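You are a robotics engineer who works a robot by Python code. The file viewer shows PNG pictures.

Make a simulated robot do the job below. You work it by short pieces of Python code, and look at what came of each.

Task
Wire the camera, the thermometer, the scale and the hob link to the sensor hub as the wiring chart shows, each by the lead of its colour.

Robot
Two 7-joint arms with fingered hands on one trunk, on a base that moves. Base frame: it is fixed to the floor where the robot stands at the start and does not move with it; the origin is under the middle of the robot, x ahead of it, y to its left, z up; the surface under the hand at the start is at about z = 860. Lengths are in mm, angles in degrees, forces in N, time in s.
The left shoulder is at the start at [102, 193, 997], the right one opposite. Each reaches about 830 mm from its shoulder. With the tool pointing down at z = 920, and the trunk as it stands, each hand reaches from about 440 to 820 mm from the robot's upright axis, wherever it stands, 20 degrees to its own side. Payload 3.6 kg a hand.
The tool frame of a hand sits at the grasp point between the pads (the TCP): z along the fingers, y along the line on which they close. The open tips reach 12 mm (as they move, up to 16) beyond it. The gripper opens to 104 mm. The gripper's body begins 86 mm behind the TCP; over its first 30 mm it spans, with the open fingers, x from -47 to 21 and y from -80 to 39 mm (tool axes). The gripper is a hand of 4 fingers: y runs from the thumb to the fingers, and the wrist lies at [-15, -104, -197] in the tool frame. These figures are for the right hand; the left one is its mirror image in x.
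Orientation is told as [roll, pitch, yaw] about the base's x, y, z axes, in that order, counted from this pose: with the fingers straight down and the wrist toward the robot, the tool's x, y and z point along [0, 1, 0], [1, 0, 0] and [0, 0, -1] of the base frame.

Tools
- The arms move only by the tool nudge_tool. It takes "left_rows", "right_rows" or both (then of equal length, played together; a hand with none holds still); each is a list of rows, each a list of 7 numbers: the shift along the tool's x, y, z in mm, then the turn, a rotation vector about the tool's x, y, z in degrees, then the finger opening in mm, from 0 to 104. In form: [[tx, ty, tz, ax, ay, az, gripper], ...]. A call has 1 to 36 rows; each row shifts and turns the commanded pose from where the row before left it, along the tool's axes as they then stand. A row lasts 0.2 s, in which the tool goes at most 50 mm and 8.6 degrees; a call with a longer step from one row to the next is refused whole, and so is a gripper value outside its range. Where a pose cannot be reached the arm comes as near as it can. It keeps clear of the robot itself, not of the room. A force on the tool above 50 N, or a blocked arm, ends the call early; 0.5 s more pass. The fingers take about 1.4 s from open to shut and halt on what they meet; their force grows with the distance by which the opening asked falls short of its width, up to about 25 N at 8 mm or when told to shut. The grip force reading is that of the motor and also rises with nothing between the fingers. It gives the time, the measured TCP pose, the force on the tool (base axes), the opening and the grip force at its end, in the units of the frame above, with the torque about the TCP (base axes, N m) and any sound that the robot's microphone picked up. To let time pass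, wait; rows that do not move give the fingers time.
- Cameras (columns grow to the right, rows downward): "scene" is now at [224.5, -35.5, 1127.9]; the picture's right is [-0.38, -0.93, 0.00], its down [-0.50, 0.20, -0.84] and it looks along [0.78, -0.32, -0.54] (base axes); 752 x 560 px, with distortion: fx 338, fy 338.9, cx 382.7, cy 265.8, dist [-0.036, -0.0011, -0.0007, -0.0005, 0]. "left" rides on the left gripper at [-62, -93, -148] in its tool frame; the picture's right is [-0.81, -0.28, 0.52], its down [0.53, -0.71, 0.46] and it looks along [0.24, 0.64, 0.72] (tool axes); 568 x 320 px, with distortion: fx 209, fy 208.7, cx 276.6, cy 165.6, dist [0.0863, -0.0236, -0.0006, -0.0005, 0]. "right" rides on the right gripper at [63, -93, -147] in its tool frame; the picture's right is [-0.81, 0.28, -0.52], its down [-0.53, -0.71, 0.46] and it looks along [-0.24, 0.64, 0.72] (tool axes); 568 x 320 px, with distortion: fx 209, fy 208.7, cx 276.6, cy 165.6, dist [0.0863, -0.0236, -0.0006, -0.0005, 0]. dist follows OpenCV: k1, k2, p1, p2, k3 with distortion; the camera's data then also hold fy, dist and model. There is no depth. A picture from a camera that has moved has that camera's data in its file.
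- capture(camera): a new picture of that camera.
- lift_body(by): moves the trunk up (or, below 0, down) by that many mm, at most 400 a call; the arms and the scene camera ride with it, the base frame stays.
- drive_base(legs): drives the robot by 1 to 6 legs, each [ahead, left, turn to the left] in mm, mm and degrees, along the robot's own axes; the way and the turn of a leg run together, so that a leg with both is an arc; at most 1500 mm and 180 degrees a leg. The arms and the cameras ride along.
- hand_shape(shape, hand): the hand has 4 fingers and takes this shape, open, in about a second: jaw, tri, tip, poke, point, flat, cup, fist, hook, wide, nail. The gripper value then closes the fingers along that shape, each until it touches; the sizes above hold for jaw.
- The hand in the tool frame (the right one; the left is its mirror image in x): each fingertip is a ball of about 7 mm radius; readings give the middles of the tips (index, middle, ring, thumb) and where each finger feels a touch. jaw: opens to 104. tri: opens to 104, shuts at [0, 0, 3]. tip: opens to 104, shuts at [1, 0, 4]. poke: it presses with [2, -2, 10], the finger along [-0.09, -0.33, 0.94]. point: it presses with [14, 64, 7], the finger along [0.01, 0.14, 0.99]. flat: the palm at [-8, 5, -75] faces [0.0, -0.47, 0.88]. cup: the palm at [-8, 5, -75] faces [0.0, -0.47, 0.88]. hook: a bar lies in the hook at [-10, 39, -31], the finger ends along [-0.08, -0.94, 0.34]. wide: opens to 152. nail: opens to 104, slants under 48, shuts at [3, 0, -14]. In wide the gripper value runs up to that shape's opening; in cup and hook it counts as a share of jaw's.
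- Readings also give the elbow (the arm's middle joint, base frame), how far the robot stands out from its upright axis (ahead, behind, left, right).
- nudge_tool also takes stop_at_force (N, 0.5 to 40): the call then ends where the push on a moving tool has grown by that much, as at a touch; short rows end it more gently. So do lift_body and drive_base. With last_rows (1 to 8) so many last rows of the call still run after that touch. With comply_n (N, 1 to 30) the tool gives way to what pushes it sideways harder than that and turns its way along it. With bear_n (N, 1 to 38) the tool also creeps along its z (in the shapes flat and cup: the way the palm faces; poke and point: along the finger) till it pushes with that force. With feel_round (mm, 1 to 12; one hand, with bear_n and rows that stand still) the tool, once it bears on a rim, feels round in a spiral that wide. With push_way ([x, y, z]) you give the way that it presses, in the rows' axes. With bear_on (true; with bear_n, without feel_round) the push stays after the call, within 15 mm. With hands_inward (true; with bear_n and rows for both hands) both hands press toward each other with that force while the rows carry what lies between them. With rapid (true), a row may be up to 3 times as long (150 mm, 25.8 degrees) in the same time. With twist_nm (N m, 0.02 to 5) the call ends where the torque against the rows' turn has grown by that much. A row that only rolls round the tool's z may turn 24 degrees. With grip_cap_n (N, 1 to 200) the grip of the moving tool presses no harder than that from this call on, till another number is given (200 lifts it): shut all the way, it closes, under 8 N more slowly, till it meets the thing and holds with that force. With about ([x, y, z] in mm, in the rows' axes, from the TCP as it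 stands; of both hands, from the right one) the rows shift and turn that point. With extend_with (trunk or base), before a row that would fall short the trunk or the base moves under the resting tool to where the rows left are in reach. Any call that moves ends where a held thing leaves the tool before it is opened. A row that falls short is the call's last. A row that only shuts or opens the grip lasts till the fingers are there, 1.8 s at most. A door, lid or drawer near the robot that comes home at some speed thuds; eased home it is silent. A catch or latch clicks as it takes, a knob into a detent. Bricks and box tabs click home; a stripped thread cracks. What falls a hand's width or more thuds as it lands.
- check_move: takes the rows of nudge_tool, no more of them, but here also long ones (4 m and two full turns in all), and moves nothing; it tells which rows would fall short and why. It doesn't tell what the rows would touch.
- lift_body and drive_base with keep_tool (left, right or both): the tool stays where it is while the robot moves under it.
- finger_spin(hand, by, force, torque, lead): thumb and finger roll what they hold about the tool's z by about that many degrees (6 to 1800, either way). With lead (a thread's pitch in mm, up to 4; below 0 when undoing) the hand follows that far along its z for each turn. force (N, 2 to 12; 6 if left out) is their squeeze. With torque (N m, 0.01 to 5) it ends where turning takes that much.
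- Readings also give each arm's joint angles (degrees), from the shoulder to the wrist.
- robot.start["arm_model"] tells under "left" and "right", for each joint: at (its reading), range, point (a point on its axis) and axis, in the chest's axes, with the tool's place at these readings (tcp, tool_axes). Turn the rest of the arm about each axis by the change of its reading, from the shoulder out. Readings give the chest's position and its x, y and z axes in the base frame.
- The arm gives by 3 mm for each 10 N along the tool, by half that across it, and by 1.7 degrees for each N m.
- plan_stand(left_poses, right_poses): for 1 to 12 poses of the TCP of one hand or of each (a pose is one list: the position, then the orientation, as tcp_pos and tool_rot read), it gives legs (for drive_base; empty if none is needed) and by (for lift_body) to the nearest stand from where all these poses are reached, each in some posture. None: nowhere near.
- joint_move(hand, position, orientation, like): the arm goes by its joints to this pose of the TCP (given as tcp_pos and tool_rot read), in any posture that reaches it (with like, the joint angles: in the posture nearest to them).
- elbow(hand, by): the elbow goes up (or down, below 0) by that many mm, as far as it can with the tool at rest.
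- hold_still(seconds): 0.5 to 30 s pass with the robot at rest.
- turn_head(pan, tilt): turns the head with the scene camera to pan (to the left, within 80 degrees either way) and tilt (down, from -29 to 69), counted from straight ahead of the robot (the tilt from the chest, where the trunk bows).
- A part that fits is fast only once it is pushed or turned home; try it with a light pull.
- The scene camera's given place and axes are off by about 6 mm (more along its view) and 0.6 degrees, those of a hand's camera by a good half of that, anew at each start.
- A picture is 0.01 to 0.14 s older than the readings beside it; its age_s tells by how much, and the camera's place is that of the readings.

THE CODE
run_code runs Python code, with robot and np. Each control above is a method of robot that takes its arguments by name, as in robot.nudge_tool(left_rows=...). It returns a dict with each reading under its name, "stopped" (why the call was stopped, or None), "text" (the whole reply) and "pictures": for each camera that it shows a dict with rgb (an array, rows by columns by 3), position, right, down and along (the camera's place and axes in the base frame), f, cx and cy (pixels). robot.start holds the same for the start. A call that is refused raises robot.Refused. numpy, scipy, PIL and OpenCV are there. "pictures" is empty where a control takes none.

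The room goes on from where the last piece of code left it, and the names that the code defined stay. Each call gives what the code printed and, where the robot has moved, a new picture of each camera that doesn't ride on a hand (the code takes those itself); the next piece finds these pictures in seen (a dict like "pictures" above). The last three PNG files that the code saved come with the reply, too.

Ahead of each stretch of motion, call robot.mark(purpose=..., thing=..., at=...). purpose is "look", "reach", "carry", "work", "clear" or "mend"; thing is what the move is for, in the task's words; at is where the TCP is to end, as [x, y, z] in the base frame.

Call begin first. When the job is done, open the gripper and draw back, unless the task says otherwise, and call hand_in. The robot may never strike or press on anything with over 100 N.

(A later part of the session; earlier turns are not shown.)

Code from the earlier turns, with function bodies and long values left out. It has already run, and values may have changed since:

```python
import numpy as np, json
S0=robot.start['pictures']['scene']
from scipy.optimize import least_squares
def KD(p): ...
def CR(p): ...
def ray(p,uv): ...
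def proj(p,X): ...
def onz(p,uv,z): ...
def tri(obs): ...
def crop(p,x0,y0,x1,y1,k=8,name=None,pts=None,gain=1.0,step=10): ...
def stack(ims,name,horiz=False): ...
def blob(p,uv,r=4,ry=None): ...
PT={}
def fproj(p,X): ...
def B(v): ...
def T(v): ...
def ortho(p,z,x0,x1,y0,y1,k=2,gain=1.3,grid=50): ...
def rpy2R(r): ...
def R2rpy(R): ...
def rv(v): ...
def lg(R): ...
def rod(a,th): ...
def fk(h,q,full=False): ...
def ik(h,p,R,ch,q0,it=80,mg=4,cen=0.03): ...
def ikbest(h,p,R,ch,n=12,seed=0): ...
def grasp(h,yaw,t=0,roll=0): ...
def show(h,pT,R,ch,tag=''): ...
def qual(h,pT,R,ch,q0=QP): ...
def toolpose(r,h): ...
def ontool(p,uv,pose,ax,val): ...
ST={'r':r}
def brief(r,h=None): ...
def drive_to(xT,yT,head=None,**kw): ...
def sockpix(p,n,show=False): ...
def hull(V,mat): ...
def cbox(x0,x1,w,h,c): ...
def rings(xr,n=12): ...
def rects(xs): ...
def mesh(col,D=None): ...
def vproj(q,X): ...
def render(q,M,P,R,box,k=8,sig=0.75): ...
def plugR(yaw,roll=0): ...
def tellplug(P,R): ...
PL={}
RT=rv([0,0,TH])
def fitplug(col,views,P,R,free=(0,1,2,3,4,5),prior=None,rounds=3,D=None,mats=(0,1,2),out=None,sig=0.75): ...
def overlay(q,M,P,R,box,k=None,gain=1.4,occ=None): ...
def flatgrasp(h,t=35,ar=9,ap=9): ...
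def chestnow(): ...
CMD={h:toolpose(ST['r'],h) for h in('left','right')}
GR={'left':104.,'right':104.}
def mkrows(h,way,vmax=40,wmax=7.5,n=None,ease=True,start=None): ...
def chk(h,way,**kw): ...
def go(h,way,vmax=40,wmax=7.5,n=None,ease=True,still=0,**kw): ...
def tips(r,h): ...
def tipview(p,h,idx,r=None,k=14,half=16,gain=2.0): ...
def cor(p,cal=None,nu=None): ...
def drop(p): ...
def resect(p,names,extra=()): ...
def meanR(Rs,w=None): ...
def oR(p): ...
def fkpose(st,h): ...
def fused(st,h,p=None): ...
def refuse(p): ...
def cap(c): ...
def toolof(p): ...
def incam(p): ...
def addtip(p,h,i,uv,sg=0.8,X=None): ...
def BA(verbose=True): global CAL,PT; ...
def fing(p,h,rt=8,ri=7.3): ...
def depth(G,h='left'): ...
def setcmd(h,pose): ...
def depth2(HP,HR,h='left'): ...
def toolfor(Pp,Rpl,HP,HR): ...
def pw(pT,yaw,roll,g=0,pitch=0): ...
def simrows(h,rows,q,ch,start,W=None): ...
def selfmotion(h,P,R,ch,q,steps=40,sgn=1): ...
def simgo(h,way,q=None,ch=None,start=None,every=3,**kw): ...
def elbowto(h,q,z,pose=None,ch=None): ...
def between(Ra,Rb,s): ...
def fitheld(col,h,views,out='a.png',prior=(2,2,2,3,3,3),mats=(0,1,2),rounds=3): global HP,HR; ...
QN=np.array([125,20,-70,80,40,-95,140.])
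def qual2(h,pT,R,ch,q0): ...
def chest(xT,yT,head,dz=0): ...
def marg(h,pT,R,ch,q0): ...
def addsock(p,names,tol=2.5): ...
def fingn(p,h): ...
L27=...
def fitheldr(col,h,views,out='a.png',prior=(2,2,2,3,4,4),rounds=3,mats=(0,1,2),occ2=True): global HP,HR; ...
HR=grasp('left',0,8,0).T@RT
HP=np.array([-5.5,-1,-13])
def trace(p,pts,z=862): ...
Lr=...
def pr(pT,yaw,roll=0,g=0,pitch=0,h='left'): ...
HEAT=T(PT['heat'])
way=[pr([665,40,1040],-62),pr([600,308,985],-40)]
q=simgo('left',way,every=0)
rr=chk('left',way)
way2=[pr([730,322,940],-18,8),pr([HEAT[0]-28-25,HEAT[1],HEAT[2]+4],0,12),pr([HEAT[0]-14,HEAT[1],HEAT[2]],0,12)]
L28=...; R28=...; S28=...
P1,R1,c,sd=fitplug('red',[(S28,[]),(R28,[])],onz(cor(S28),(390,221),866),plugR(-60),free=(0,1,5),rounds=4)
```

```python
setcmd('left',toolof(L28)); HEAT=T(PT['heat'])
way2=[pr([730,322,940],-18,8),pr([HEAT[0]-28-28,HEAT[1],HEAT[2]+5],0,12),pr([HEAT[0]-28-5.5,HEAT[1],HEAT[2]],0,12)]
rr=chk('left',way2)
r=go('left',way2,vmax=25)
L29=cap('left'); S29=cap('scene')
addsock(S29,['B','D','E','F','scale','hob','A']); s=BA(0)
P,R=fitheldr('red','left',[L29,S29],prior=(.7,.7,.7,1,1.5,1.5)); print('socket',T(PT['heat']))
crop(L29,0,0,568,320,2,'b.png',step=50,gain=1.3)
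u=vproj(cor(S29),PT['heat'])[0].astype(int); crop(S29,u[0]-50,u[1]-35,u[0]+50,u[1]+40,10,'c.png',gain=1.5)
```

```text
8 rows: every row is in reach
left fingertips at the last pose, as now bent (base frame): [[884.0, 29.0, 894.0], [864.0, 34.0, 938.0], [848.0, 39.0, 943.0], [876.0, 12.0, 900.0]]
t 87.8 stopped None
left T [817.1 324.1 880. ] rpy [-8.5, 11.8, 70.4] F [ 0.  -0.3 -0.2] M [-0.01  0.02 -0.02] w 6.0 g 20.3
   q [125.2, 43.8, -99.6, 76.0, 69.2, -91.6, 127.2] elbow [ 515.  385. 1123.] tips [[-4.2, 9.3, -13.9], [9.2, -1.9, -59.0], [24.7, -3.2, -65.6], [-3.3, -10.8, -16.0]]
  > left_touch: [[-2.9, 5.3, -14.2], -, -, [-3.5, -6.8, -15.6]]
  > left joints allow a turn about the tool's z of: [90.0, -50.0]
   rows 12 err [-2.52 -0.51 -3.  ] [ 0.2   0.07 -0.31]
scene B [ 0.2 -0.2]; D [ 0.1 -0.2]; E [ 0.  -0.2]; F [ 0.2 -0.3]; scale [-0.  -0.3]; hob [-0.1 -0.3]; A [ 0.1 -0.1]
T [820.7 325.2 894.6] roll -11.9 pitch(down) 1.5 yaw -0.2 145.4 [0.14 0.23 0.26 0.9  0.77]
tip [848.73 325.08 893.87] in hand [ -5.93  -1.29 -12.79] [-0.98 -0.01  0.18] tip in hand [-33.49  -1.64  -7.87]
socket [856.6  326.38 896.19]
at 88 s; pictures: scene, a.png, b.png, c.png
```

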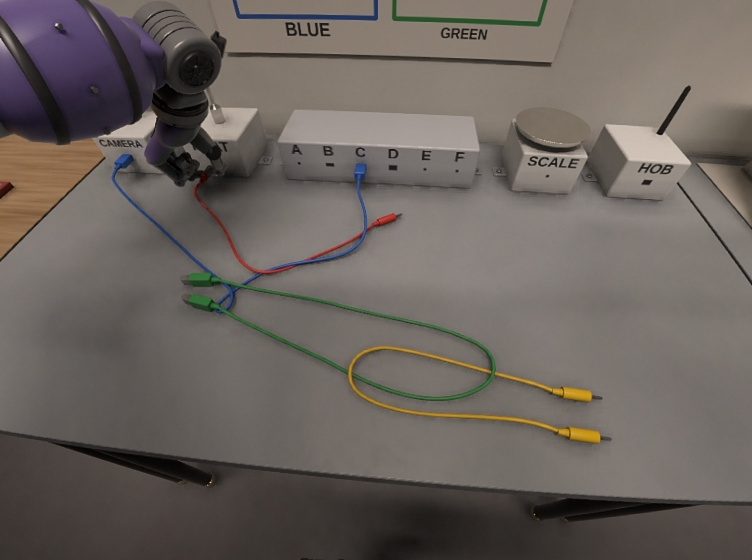

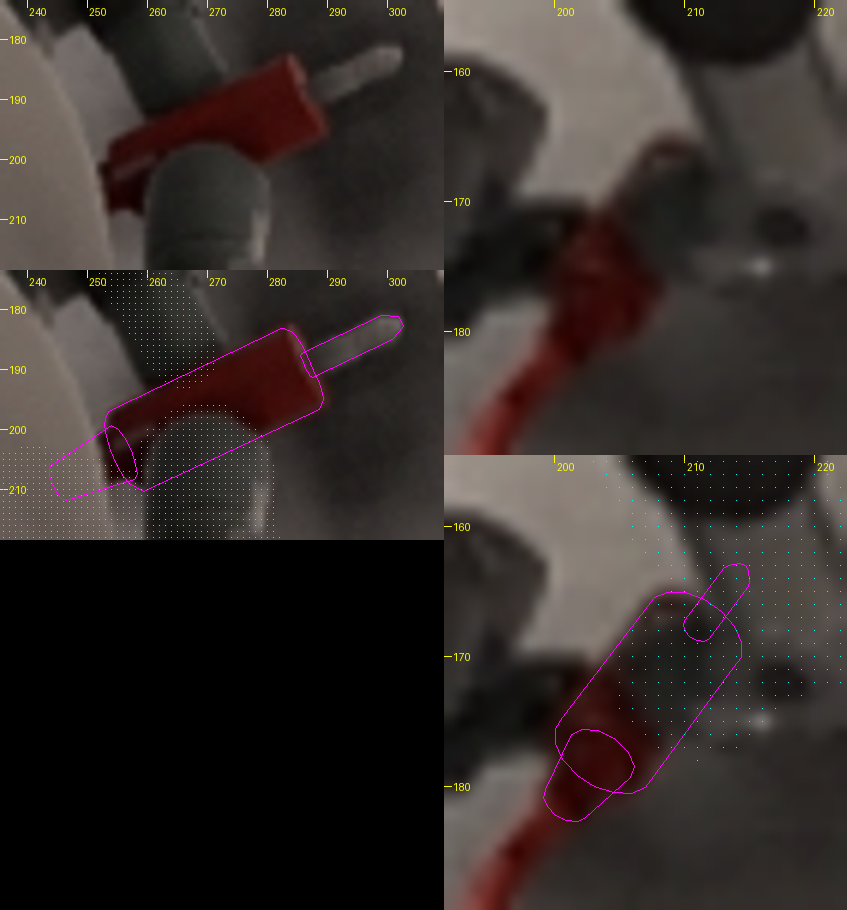

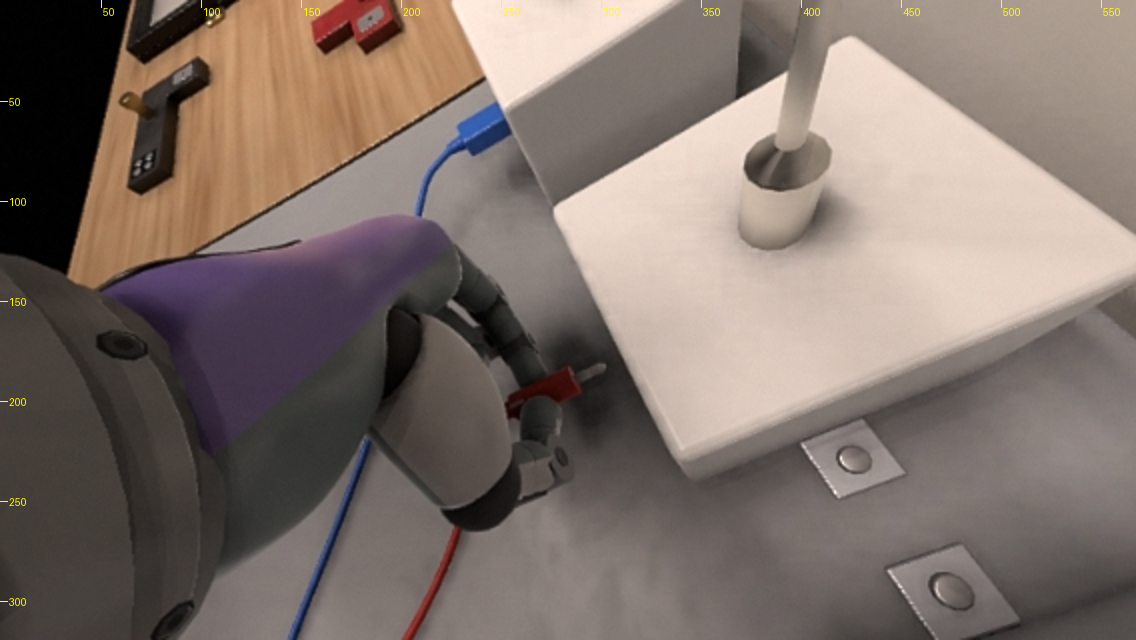

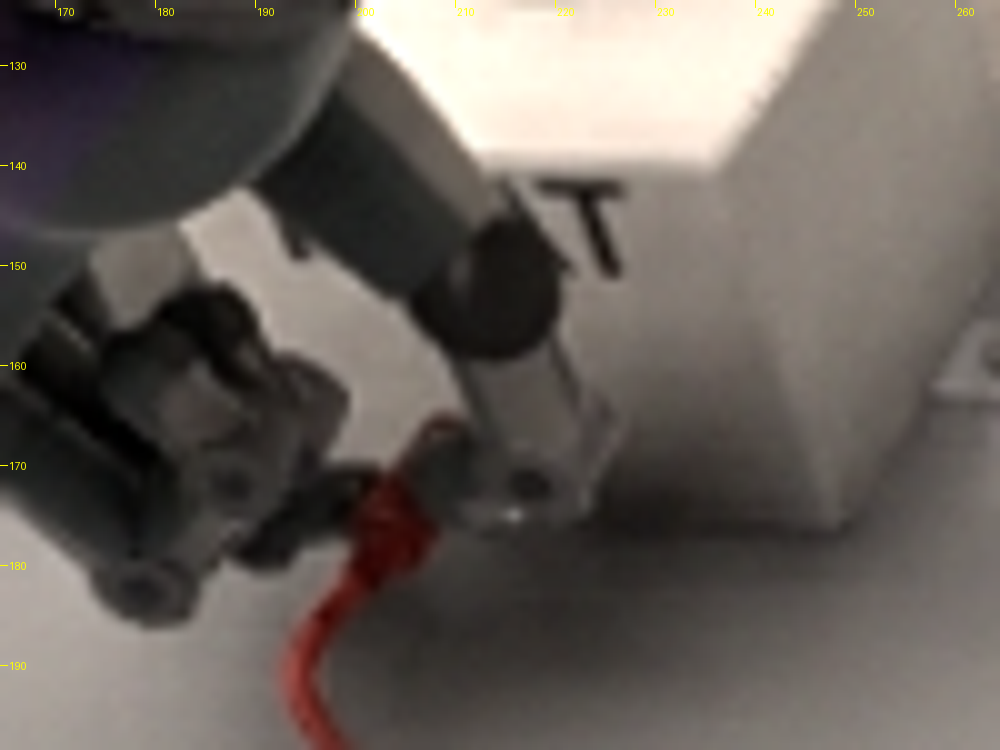

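```python
def insert(h,sock,tipT,depth,drift=(0,0),first=4.5,fmax=17,extra=6.0,f1=4):
    """from the measured tip to the mouth, in by `first` mm lightly, then home"""
    S_=T(PT[sock]); d=S_-tipT; P0_,R0_=CMD[h]
    r=go(h,[(P0_+B([max(d[0]-2,d[0]*.5),d[1],d[2]]),R0_,0),(P0_+B([d[0]+first,d[1],d[2]]),R0_,0)],vmax=1.8,ease=False,stop_at_force=f1,grip_cap_n=25)
    if r['stopped']: return r
    return go(h,[(P0_+B([d[0]+depth+extra,d[1]+drift[0],d[2]+drift[1]]),R0_,0)],vmax=2,ease=False,stop_at_force=fmax)
setcmd('left',toolof(L29)); tipT=T(P+R@[28,0,0]); Pstart=CMD['left'][0].copy()
robot.mark(purpose='work',thing='red plug into the thermometer',at=(Pstart+B([22,1.3,2.3])).tolist())
r=insert('left','heat',tipT,14)
L30=cap('left'); print('moved',T(L30['tool'][0]-Pstart))
crop(L30,230,140,350,240,8,'b.png',gain=2)
```

```text
t 89.9 stopped None
left T [828.1 325.2 883.8] rpy [-8.6, 11.8, 70.4] F [-1.3  1.3  0.3] M [0.01 0.03 0.03] w 5.2 g 24.8
   q [125.0, 42.0, -99.2, 72.0, 69.1, -91.1, 125.1] elbow [ 520.  378. 1120.] tips [[-3.6, 8.0, -13.9], [9.2, -1.9, -59.0], [24.7, -3.2, -65.6], [-3.3, -10.8, -16.0]]
  > left_touch: [[-3.0, 4.9, -13.2], -, -, [-3.2, -6.7, -14.4]]
  > left joints allow a turn about the tool's z of: [90.0, -40.0]
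   rows 8 err [-1.07  0.34  0.36] [ 0.1  -0.17  0.  ]
t 91.8 stopped None
left T [836.8 326.5 883.7] rpy [-8.4, 11.7, 70.7] F [-16.9  -0.6  -1.2] M [-0.02 -0.19  0.09] w 4.5 g 24.9
   q [124.5, 39.7, -98.8, 67.3, 69.1, -90.6, 123.0] elbow [ 530.  364. 1120.] tips [[-3.9, 9.2, -14.2], [9.2, -1.9, -59.0], [24.7, -3.2, -65.6], [-0.2, -10.7, -15.2]]
  > left_touch: [[-1.3, 3.7, -12.1], -, -, [-1.1, -5.7, -14.5]]
  > left joints allow a turn about the tool's z of: [90.0, -30.0]
   rows 8 err [-7.88  1.65  0.26] [0.2  0.03 0.26]
moved [20.24  2.94  3.22]
at 92 s; pictures: scene, b.png
```

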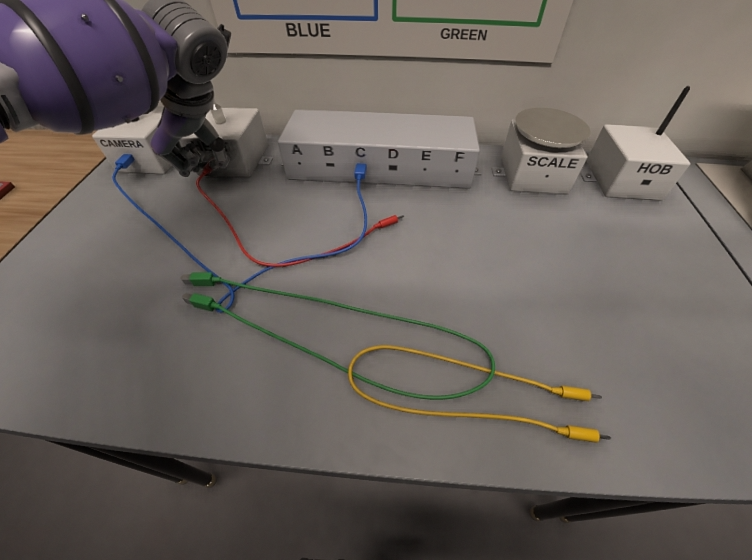

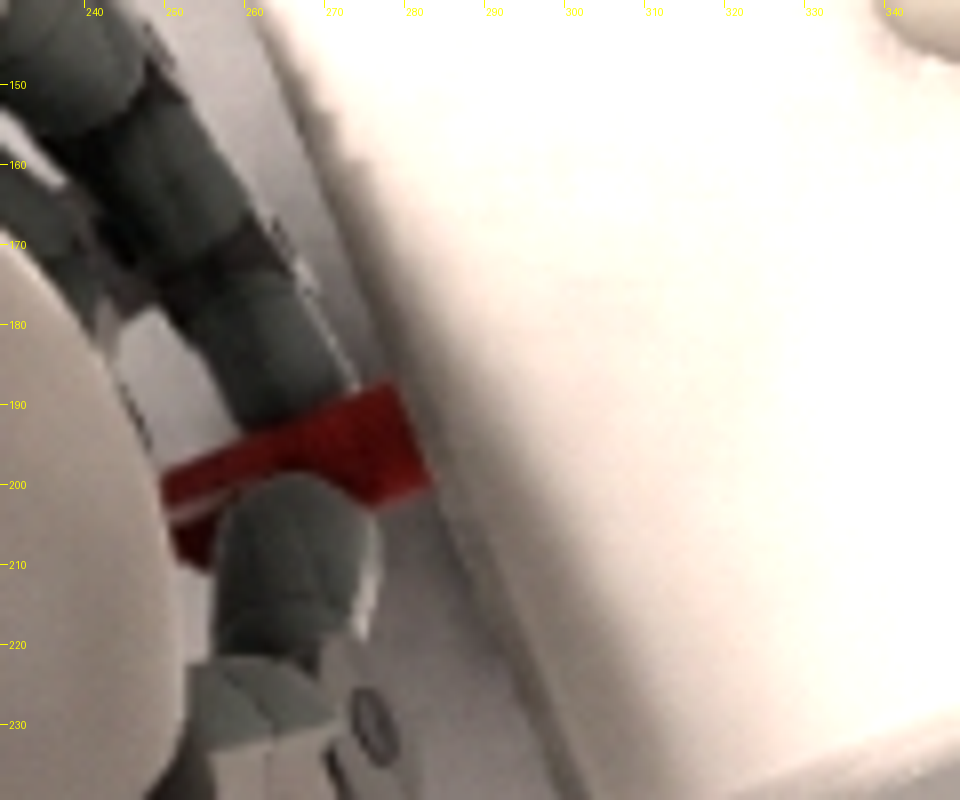

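```python
S30=cap('scene'); addsock(S30,['B','D','E','F','scale','hob','A']); s=BA(0)
Pt,Rt=toolof(L30); print('tool',T(Pt))
HP0,HR0=HP.copy(),HR.copy()
for dx,yw in((0,0),(-3,0),(-3,-5),(-3,5)):
    Pp=Pt+Rt@HP0+B([dx,0,0]); Rp_=rv([0,0,yw])@Rt@HR0
    print(dx,yw,T(Pp).round(1),vproj(cor(L30),np.array([Pp+Rp_@v for v in([-14,0,0],[14,0,0])])).round(1).tolist())
# body's upper and lower outline read from the picture
q=cor(L30); up=np.array([(250,198),(260,194.2),(270,190.5),(278,187.2)]); lo=np.array([(276,203.3),(283,200.3)])
def dist_ray_axis(uv,Pp,a):
    o,d=ray(q,uv); n=np.cross(d,a); n/=np.linalg.norm(n); return (o-Pp)@n
def f(x):
    a=B([1,x[1],0]); a/=np.linalg.norm(a); Pp=B([856.6,x[0],896.2]); return [abs(dist_ray_axis(u,Pp,a))-6 for u in np.vstack([up,lo])]
o=least_squares(f,[326.4,0]); print('y at the face',o.x[0],'yaw',np.degrees(o.x[1]),o.fun)
print('rear corner',T(onz(q,(249.6,198.3),898)))
u=vproj(cor(S30),PT['heat'])[0].astype(int); crop(S30,u[0]-40,u[1]-25,u[0]+40,u[1]+35,12,'c.png',gain=2.2)
```

```text
scene B [ 0.1 -0.2]; D [ 0.1 -0.2]; E [ 0.  -0.2]; F [ 0.1 -0.3]; scale [-0.  -0.2]; hob [-0.  -0.2]; A [ 0.1 -0.1]
tool [837.01 326.54 884.34]
0 0 [841.  328.1 897.8] [[256.0, 203.9], [286.6, 189.5]]
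-3 0 [838.  328.1 897.8] [[252.9, 205.4], [283.3, 191.0]]
-3 -5 [838.  328.1 897.8] [[252.5, 204.1], [283.8, 192.4]]
-3 5 [838.  328.1 897.8] [[253.3, 206.8], [282.7, 189.8]]
y at the face 326.93834868758233 yaw -4.350576660215768 [ 0.1  -0.09 -0.34 -0.28 -0.2  -0.4 ]
rear corner [822.99 335.25 898.  ]
at 92 s; pictures: c.png
```

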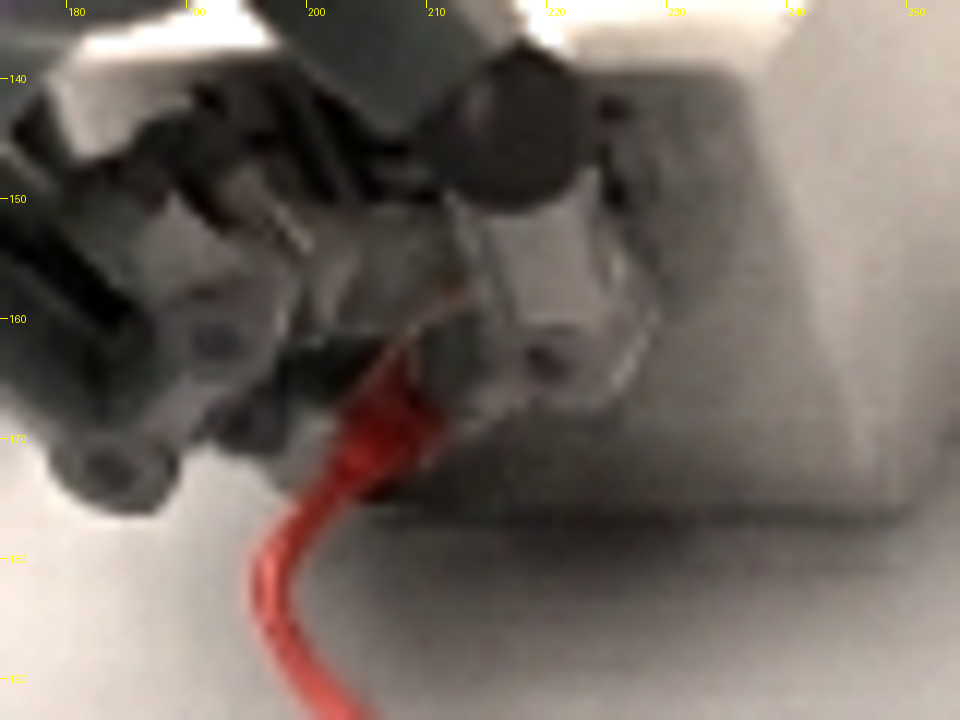

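```python
P0_,R0_=CMD['left']
r=go('left',[(P0_+B([-0.5,-2.6,-1.2]),R0_,0),(P0_+B([3.5,-3,-1.3]),R0_,0)],vmax=1.0,ease=False,stop_at_force=9)
L31=cap('left'); print('moved',T(L31['tool'][0]-Pstart))
crop(L31,230,140,350,240,8,'b.png',gain=2)
```

```text
t 93.5 stopped None
left T [842.5 324.2 884.6] rpy [-8.5, 11.7, 70.8] F [-14.8   0.8   2. ] M [-0.02 -0.21  0.08] w 5.0 g 25.2
   q [123.4, 38.3, -99.2, 65.1, 69.1, -89.4, 122.8] elbow [ 529.  360. 1123.] tips [[-3.9, 9.2, -14.2], [9.2, -1.9, -59.0], [24.7, -3.2, -65.6], [-0.3, -11.4, -16.3]]
  > left_touch: [[-2.7, 4.8, -12.8], -, -, [-1.7, -5.6, -15.2]]
  > left joints allow a turn about the tool's z of: [90.0, -30.0]
  > heard: snap
   rows 7 err [-5.6   2.32  2.46] [ 0.2  -0.07  0.38]
moved [25.98  0.73  2.69]
at 94 s; pictures: scene, b.png
```

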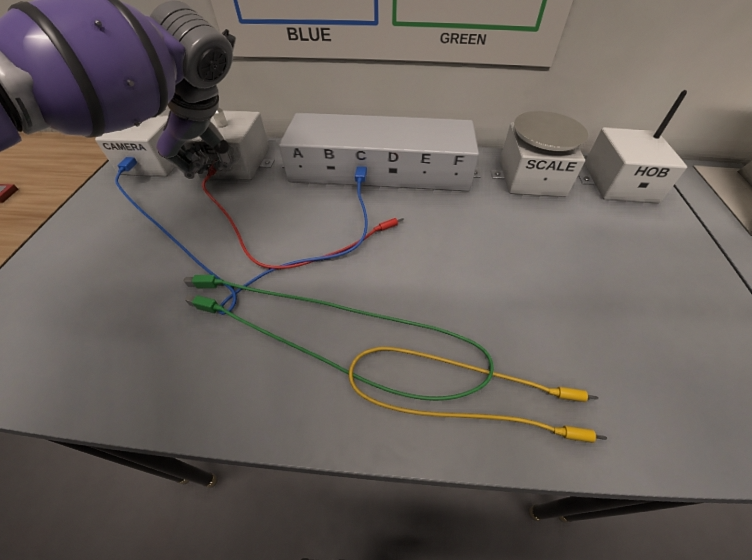

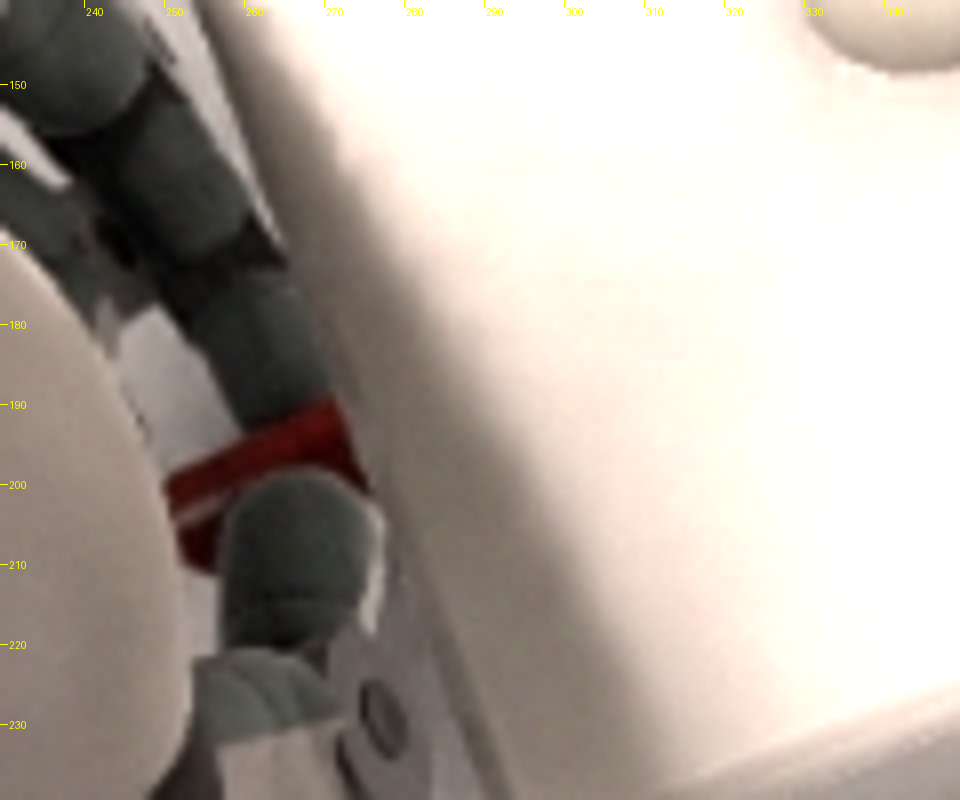

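```python
P0_,R0_=CMD['left']
r=go('left',[(P0_+B([-10,1.8,1.0]),R0_,0)],vmax=3.5,ease=False,still=2)
L32=cap('left'); S32=cap('scene'); R32=cap('right'); addsock(S32,['B','D','E','F','scale','hob','A']); addsock(R32,['D','E','F','scale','hob']); s=BA(0)
P1,R1,c,sd=fitplug('red',[(S32,[]),(R32,[])],*PL['r1'],free=(0,1,5),rounds=3,out='a.png'); print('r1',tellplug(P1,R1),c,sd); PL['r1']=(P1,R1)
ortho(S32,864,600,860,-40,360,3.5,1.4,20).save('b.png')
```

```text
t 94.6 stopped None
left T [840.1 324.1 883.7] rpy [-8.7, 11.9, 70.3] F [ 3.8 -0.4 -0.1] M [-0.01  0.03 -0.05] w 4.9 g 24.9
   q [123.5, 39.7, -98.9, 67.7, 68.7, -89.7, 123.5] elbow [ 529.  367. 1124.] tips [[-4.2, 8.5, -14.6], [9.2, -1.9, -59.0], [24.7, -3.2, -65.6], [-3.9, -10.6, -14.9]]
  > left_mean force: [3.99, -0.99, -0.03]
  > left_touch: [[-3.2, 4.4, -11.7], -, -, [-2.3, -6.6, -14.2]]
  > right_mean force: [0.54, 0.17, -0.09]
  > left joints allow a turn about the tool's z of: [90.0, -40.0]
   rows 5 err [2.   0.37 0.56] [ 0.   -0.27 -0.08]
scene B [ 0.2 -0.1]; D [ 0.  -0.1]; E [ 0. -0.]; F [ 0.1 -0.1]; scale [ 0.  -0.2]; hob [ 0.  -0.3]; A [ 0.2 -0.2]
right D [ 1.3 -1.7]; E: rejected [ 1.28 -2.18]; F [ 0.9 -1.6]; scale [ 0.2 -1. ]; hob [ 0.3 -1.3]
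r1 T [759.2  25.6 866. ] roll 0.0 pitch(down) 0.0 yaw -57.1 249.0 [0.12 0.09 0.44]
at 95 s; pictures: scene, a.png, b.png
```

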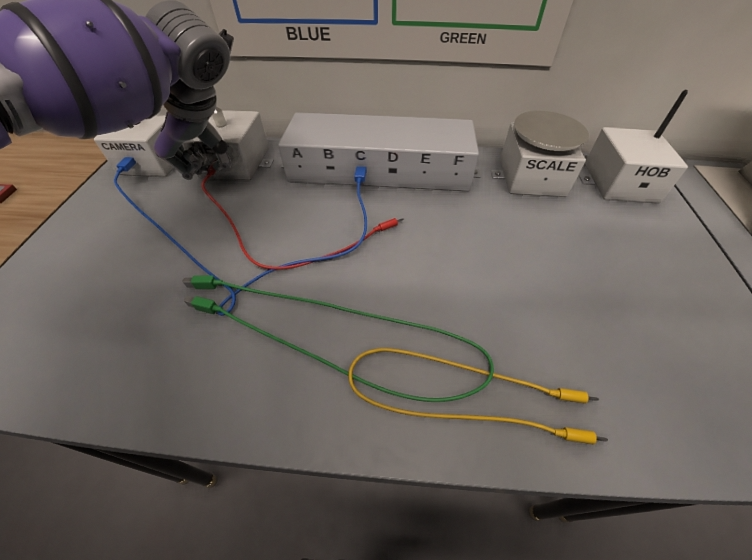

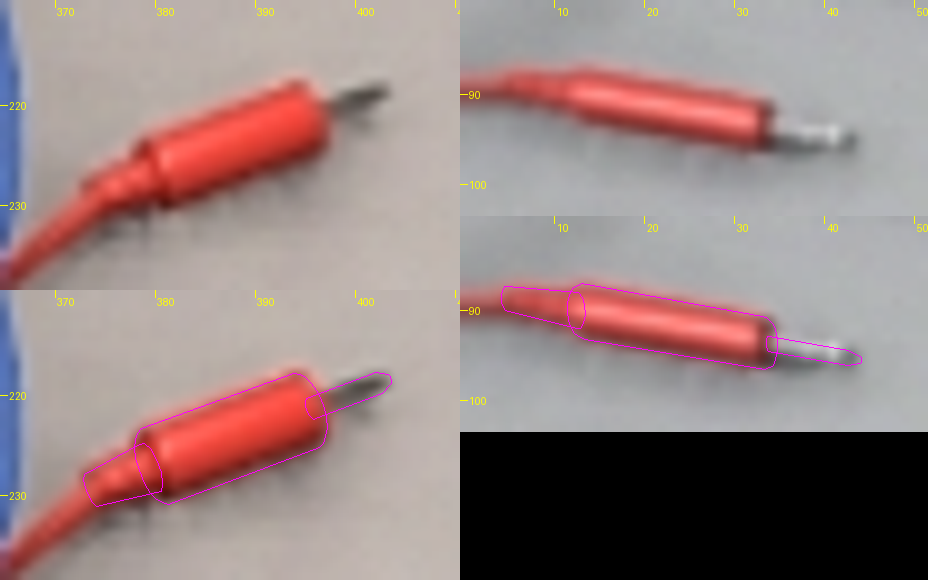

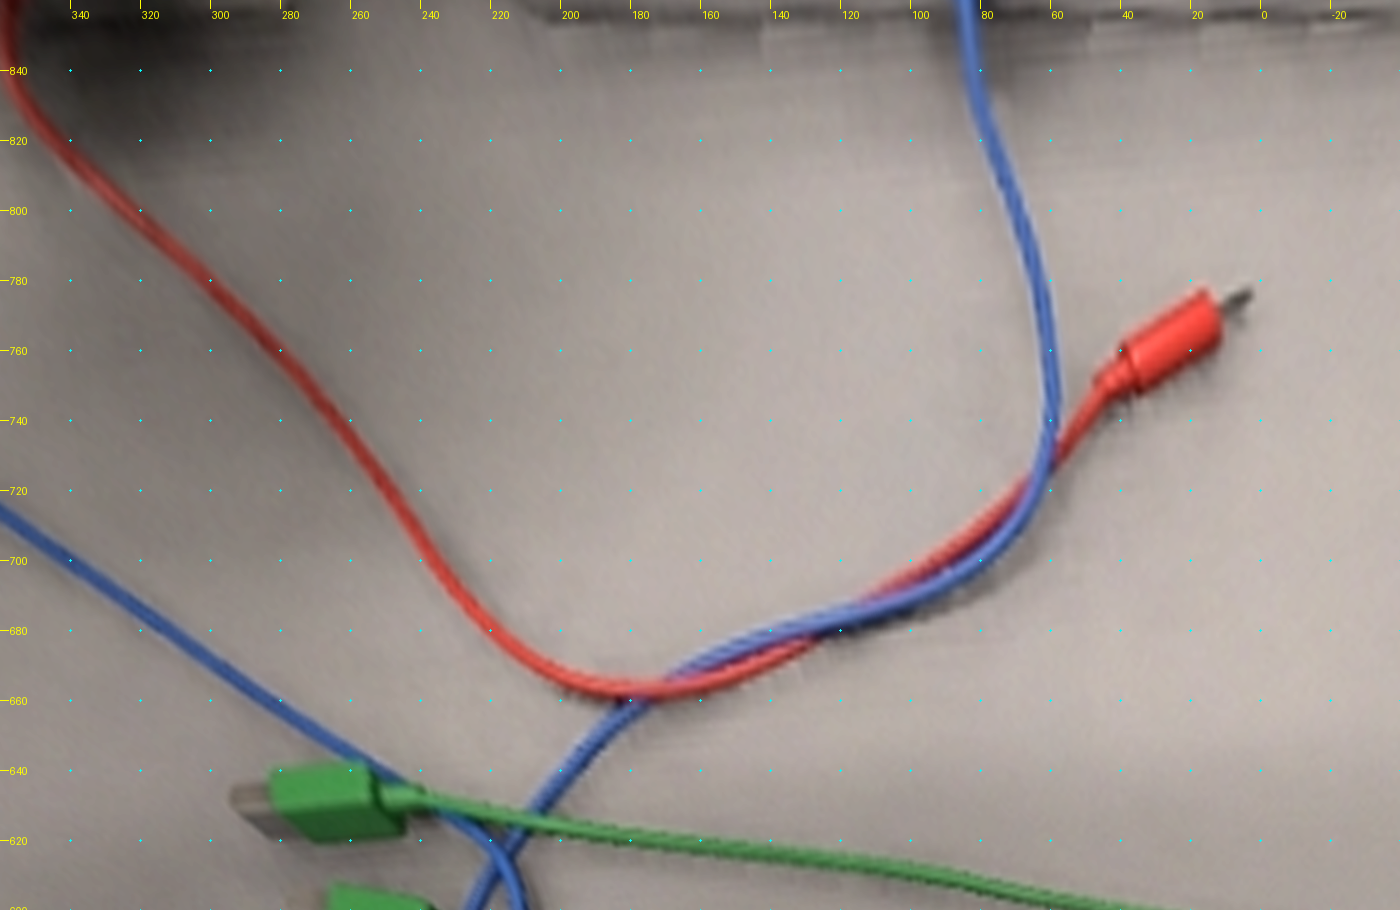

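```python
setcmd('left',L32['tool']); P0_,R0_=CMD['left']; P0_=P0_+B([-2,0,0]); setcmd('left',(P0_,R0_))
Rn=grasp('left',-57.5,8,0); midn=np.array([-2.8,-0.8,-14.5])
Pc=PL['r1'][0]-PL['r1'][1][:,0]*2.5; Pc[2]=867.8; Pg=Pc-Rn@midn
robot.mark(purpose='clear',thing='red plug in the thermometer',at=(P0_+B([-12,3,35])).tolist())
GR['left']=26; r2,end,_=mkrows('left',[(P0_+B([-3,2,12]),R0_,26),(P0_+B([-14,4,36]),R0_,26)],vmax=14,ease=False)
r=robot.nudge_tool(left_rows=[[0,0,0,0,0,0,26]]+r2); CMD['left']=end; brief(r,'left')
way=[(B([775,170,945]),between(R0_,Rn,.55),24),(Pg+[0,0,55],Rn,23),(Pg+[0,0,16],Rn,23)]
simgo('left',way,every=0); rr=chk('left',way+[(Pg,Rn,23)])
if 'every row' in rr['text']:
    robot.mark(purpose='reach',thing='red lead (hub end)',at=Pg.tolist())
    r=go('left',way,vmax=36)
    L33=cap('left'); addsock(L33,['E','F','scale']); s=BA(0)
    P,R,c,sd=fitplug('red',[(L33,fingn(L33,'left'))],*PL['r1'],free=(0,1,5),out='a.png'); print('r1',tellplug(P,R),c,sd)
    Pt,Rt=toolof(L33); print('tool-cmd',T(Pt-CMD['left'][0])); crop(L33,130,80,430,300,4,'b.png',gain=1.4,step=20)
```

```text
t 97.1 stopped None
left T [823.7 328.1 918.1] rpy [-8.7, 11.9, 70.3] F [-0.3  0.2 -0.5] M [-0.02 -0.02  0.01] w 26.1 g 0.1
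   q [126.8, 43.1, -97.3, 73.4, 69.3, -94.3, 123.8] elbow [ 513.  382. 1139.] tips [[-2.4, 19.5, -13.8], [8.8, -3.2, -46.9], [24.7, -7.8, -54.7], [-2.2, -22.3, -14.9]]
  > left joints allow a turn about the tool's z of: [100.0, -40.0]
  min elbow z 1125 max err 0.0 0.0 min margin 18.4 end [ 124.   22. -103.  102.   53.  -87.  120.]
13 rows: every row is in reach
left fingertips at the last pose, as now bent (base frame): [[741.0, -233.0, 868.0], [714.0, -223.0, 899.0], [708.0, -208.0, 905.0], [701.0, -242.0, 869.0]]
t 100.0 stopped None
left T [759.4  29.1 871.8] rpy [-7.9, 0.2, 12.2] F [-0.5 -0.3  0. ] M [0.01 0.   0.03] w 23.8 g 0.1
   q [125.4, 21.7, -103.4, 101.9, 54.3, -87.3, 120.1] elbow [ 570.  280. 1127.] tips [[-1.9, 18.9, -13.9], [8.8, -3.2, -46.9], [24.7, -7.8, -54.7], [-1.8, -19.8, -15.3]]
  > left joints allow a turn about the tool's z of: [80.0, -90.0]
   rows 12 err [1.25 0.34 2.75] [-0.02  0.22  0.1 ]
left E [-0.4 -0.1]; F [-0.7 -0. ]; scale: rejected [nan nan]
r1 T [758.8  26.  866. ] roll 0.0 pitch(down) 0.0 yaw -56.2 161.9 [0.15 0.13 0.49]
tool-cmd [0.78 0.95 2.62]
at 100 s; pictures: scene, a.png, b.png
```

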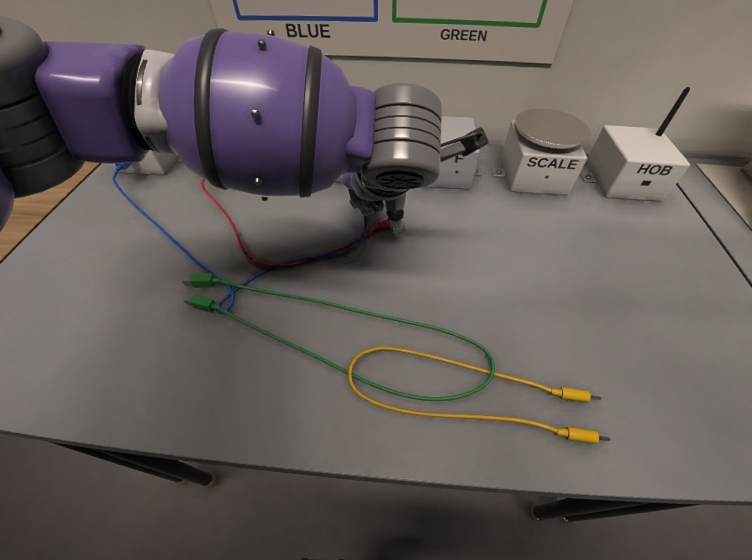

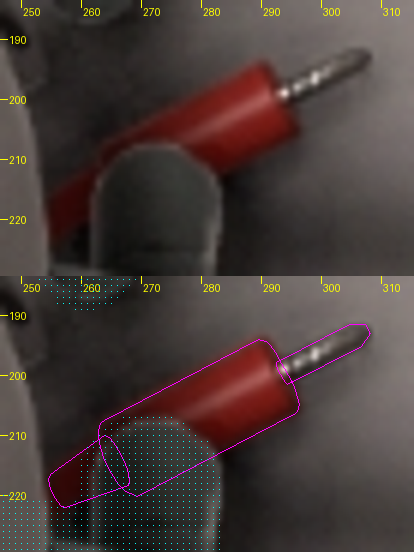

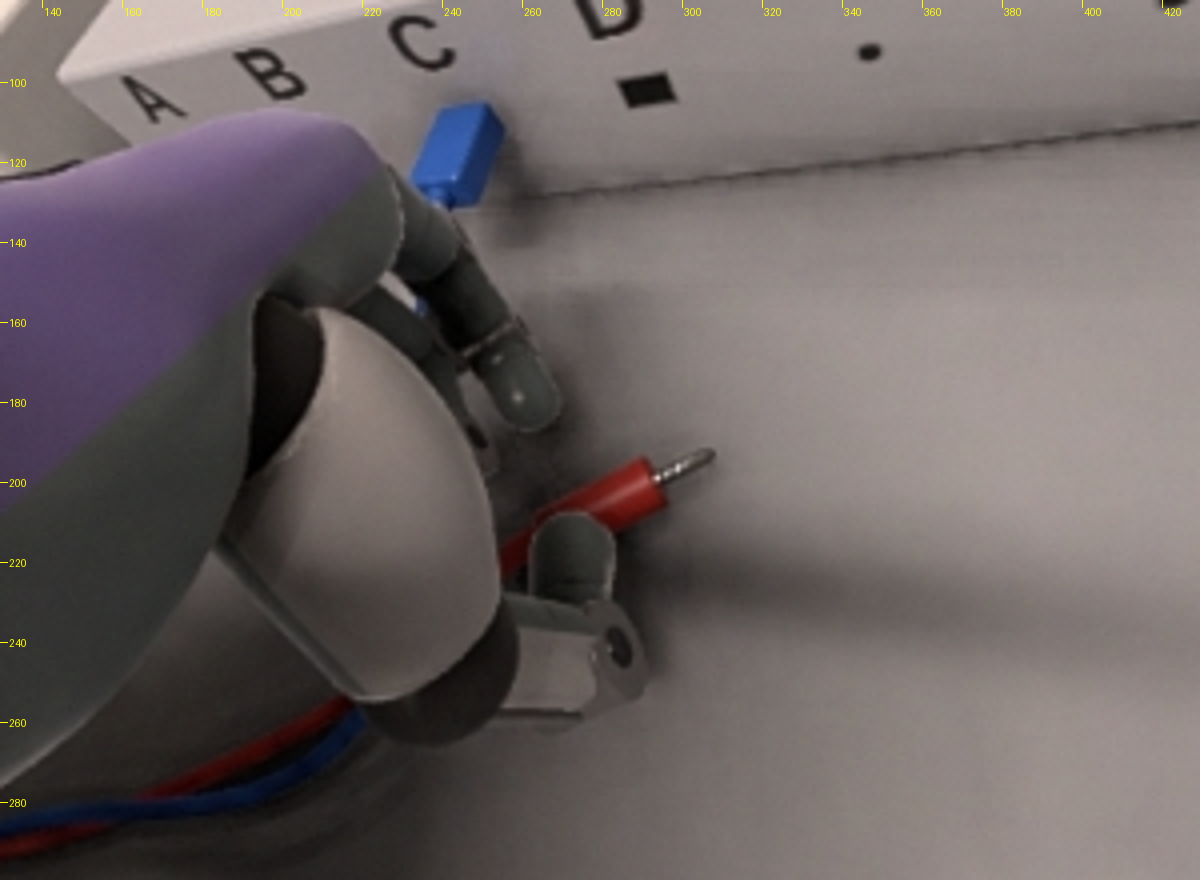

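```python
def nailpick(h,Pplug,Rplug,yaw,t=8,back=2.5,w=23):
    sg=1 if h=='right' else -1
    Rn=grasp(h,yaw,t,0); midn=np.array([sg*2.6,-0.7,-14.6]); Pc=Pplug-Rplug[:,0]*back; Pc[2]=868.4; Pg=Pc-Rn@midn
    r=go(h,[(Pg+[0,0,9],Rn,w),(Pg,Rn,w)],vmax=6,stop_at_force=5)
    for k in range(3):
        r=robot.nudge_tool(**{h+'_rows':[[0,0,0,0,0,0,w]]*3},bear_n=3); ST['r']=r
        z=(fused(r,h)[0]+Rn@midn)[2]; print('bear',round(z,1),r[h+'_wrist_force'],r.get(h+'_touch'))
        if z<868.9 and r[h+'_wrist_force'][2]>1.2: break
    else: return None
    r=robot.nudge_tool(**{h+'_rows':[[0,0,0,0,0,0,0]]},bear_n=3,grip_cap_n=5); GR[h]=0; brief(r,h); setcmd(h,fused(r,h)); return r
setcmd('left',toolof(L33))
r=nailpick('left',(P+PL['r1'][0])/2,R,-56.8)
if r:
    P0_,R0_=CMD['left']
    robot.mark(purpose='carry',thing='red lead (hub end) to socket A',at=B([840,181,882]).tolist())
    r=go('left',[(P0_+B([-2,-2,16]),R0_,0)],vmax=8,ease=False,grip_cap_n=20)
L34=cap('left'); crop(L34,200,140,340,260,7,'b.png',gain=1.5)
```

```text
t 101.2 stopped None
left T [757.6  29.2 853.6] rpy [-8.0, -0.3, 12.9] F [-0.2 -0.7  2. ] M [-0.04 -0.    0.  ] w 23.8 g 0.1
   q [123.2, 21.1, -104.3, 101.5, 51.7, -87.0, 121.9] elbow [ 573.  275. 1115.] tips [[-1.9, 18.9, -13.9], [8.8, -3.2, -46.9], [24.7, -7.8, -54.7], [-1.8, -19.8, -15.3]]
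  > left_touch: [-, -, -, [2.8, -22.2, -6.7]]
  > left joints allow a turn about the tool's z of: [80.0, -90.0]
   rows 4 err [-0.28  0.48  0.02] [ 0.16 -0.25  0.1 ]
bear 868.0 [0.5, -0.2, 3.4] [[-0.4, 19.5, -7.1], None, None, [2.3, -21.8, -7.9]]
t 102.8 stopped None
left T [757.4  29.2 853.2] rpy [-8.0, -0.3, 12.9] F [ 1.  -0.3  2.3] M [-0.    0.01  0.01] w 13.3 g 0.1
   q [123.1, 21.1, -104.3, 101.5, 51.7, -87.0, 121.9] elbow [ 573.  275. 1115.] tips [[-3.1, 12.0, -14.8], [8.8, -3.2, -46.9], [24.7, -7.8, -54.7], [-2.6, -15.2, -15.5]]
  > left_touch: [[-1.6, 10.7, -7.7], -, -, [2.1, -16.1, -9.4]]
  > left joints allow a turn about the tool's z of: [80.0, -90.0]
t 103.8 stopped None
left T [757.4  25.4 866.5] rpy [-8.0, -0.3, 12.9] F [ 0.4  1.1 -0.1] M [-0.02  0.02 -0.02] w 5.4 g 20.6
   q [124.3, 21.2, -103.0, 102.2, 53.0, -88.4, 121.3] elbow [ 571.  279. 1122.] tips [[-4.0, 8.8, -13.6], [8.3, -3.7, -54.6], [24.3, -7.2, -62.0], [-3.0, -12.5, -16.7]]
  > left_touch: [[-2.3, 3.3, -12.6], -, -, [-2.6, -6.9, -12.7]]
  > left joints allow a turn about the tool's z of: [80.0, -80.0]
   rows 3 err [ 2.67 -0.51 -2.59] [ 0.08 -0.09  0.02]
at 104 s; pictures: scene, b.png
```

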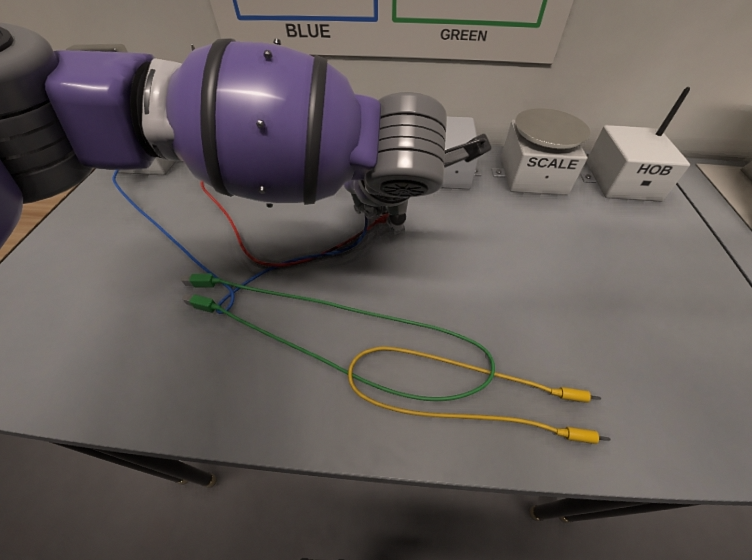

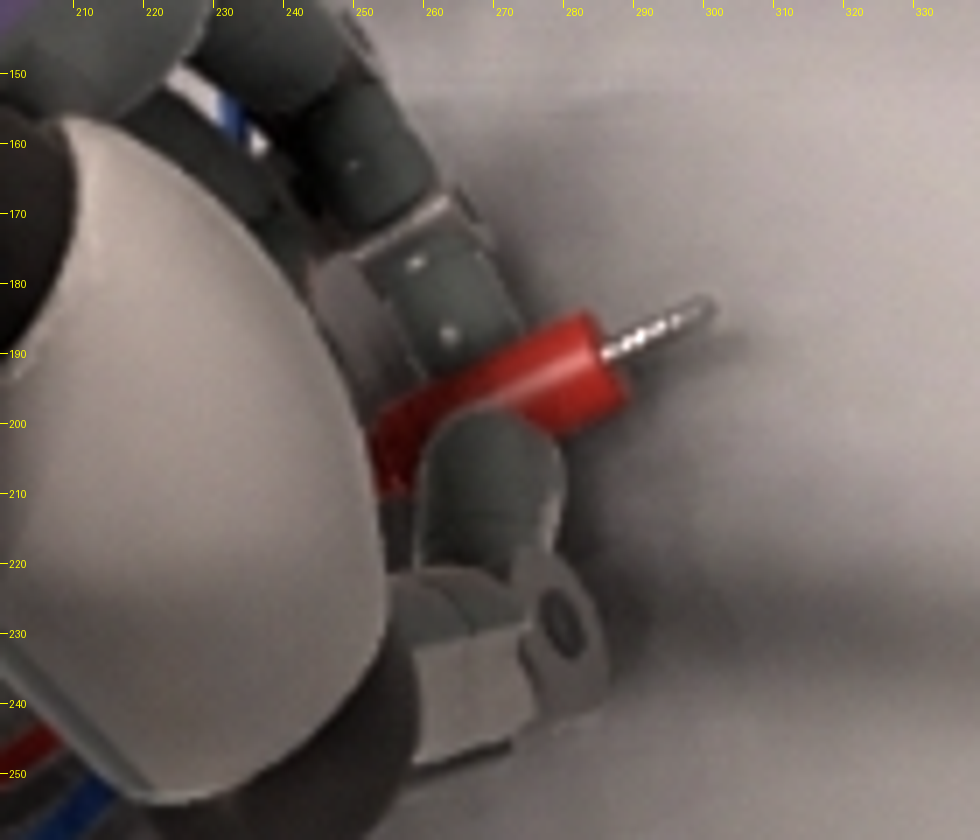

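```python
setcmd('left',toolof(L34)); HR=grasp('left',0,8.5,0).T@RT; HP=np.array([-5.3,-1.4,-12.3]); A_=T(PT['A'])
way=[pr([700,5,890],-70),pr([660,12,915],-75),pr([680,70,985],-55),pr([745,165,960],-18,6),pr([A_[0]-28-30,A_[1],A_[2]+3],0,12)]
simgo('left',way,every=0); rr=chk('left',way)
if 'every row' in rr['text']:
    r=go('left',way,vmax=28)
    L35=cap('left'); S35=cap('scene'); addsock(S35,['D','E','F','scale','hob']); s=BA(0)
    P,R=fitheldr('red','left',[L35,S35],prior=(1,1,1,1,2,2)); print('socket',T(PT['A']))
    crop(L35,0,0,568,320,2,'b.png',step=50,gain=1.3)
    u=vproj(cor(S35),PT['A'])[0].astype(int); crop(S35,u[0]-50,u[1]-35,u[0]+50,u[1]+40,10,'c.png',gain=1.5)
```

```text
min elbow z 1124 max err 0.0 0.0 min margin 9.7 end [ 124.   31.  -98.   83.   72. -100.  145.]
18 rows: every row is in reach
left fingertips at the last pose, as now bent (base frame): [[814.0, -98.0, 898.0], [796.0, -96.0, 939.0], [778.0, -92.0, 944.0], [806.0, -116.0, 904.0]]
t 108.2 stopped None
left T [795.7 181.3 886.2] rpy [-8.2, 12.3, 69.8] F [0.2 0.2 0.9] M [-0.01 -0.03  0.02] w 5.3 g 20.0
   q [127.4, 30.6, -101.5, 83.2, 75.1, -97.7, 145.4] elbow [ 553.  326. 1132.] tips [[-4.0, 8.8, -13.6], [8.3, -3.0, -59.3], [25.3, -4.9, -65.7], [-3.0, -12.5, -16.7]]
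  > left_touch: [[-3.2, 3.9, -12.2], -, -, [-3.3, -7.2, -12.9]]
  > left joints allow a turn about the tool's z of: [110.0, -50.0]
   rows 19 err [ 0.65  1.4  -0.03] [-0.3   0.29  0.14]
scene D [ 0.2 -0.2]; E [-0.1 -0.2]; F [ 0.  -0.2]; scale [-0.  -0.3]; hob [-0.1 -0.2]
T [799.2 182.3 897.9] roll -12.2 pitch(down) 0.8 yaw -0.9 161.9 [0.15 0.23 0.27 1.02 0.86]
tip [827.24 181.91 897.49] in hand [ -5.4   -1.22 -11.53] [-0.99 -0.02  0.16] tip in hand [-33.04  -1.67  -7.07]
socket [856.47 181.25 896.19]
at 108 s; pictures: scene, a.png, b.png, c.png
```

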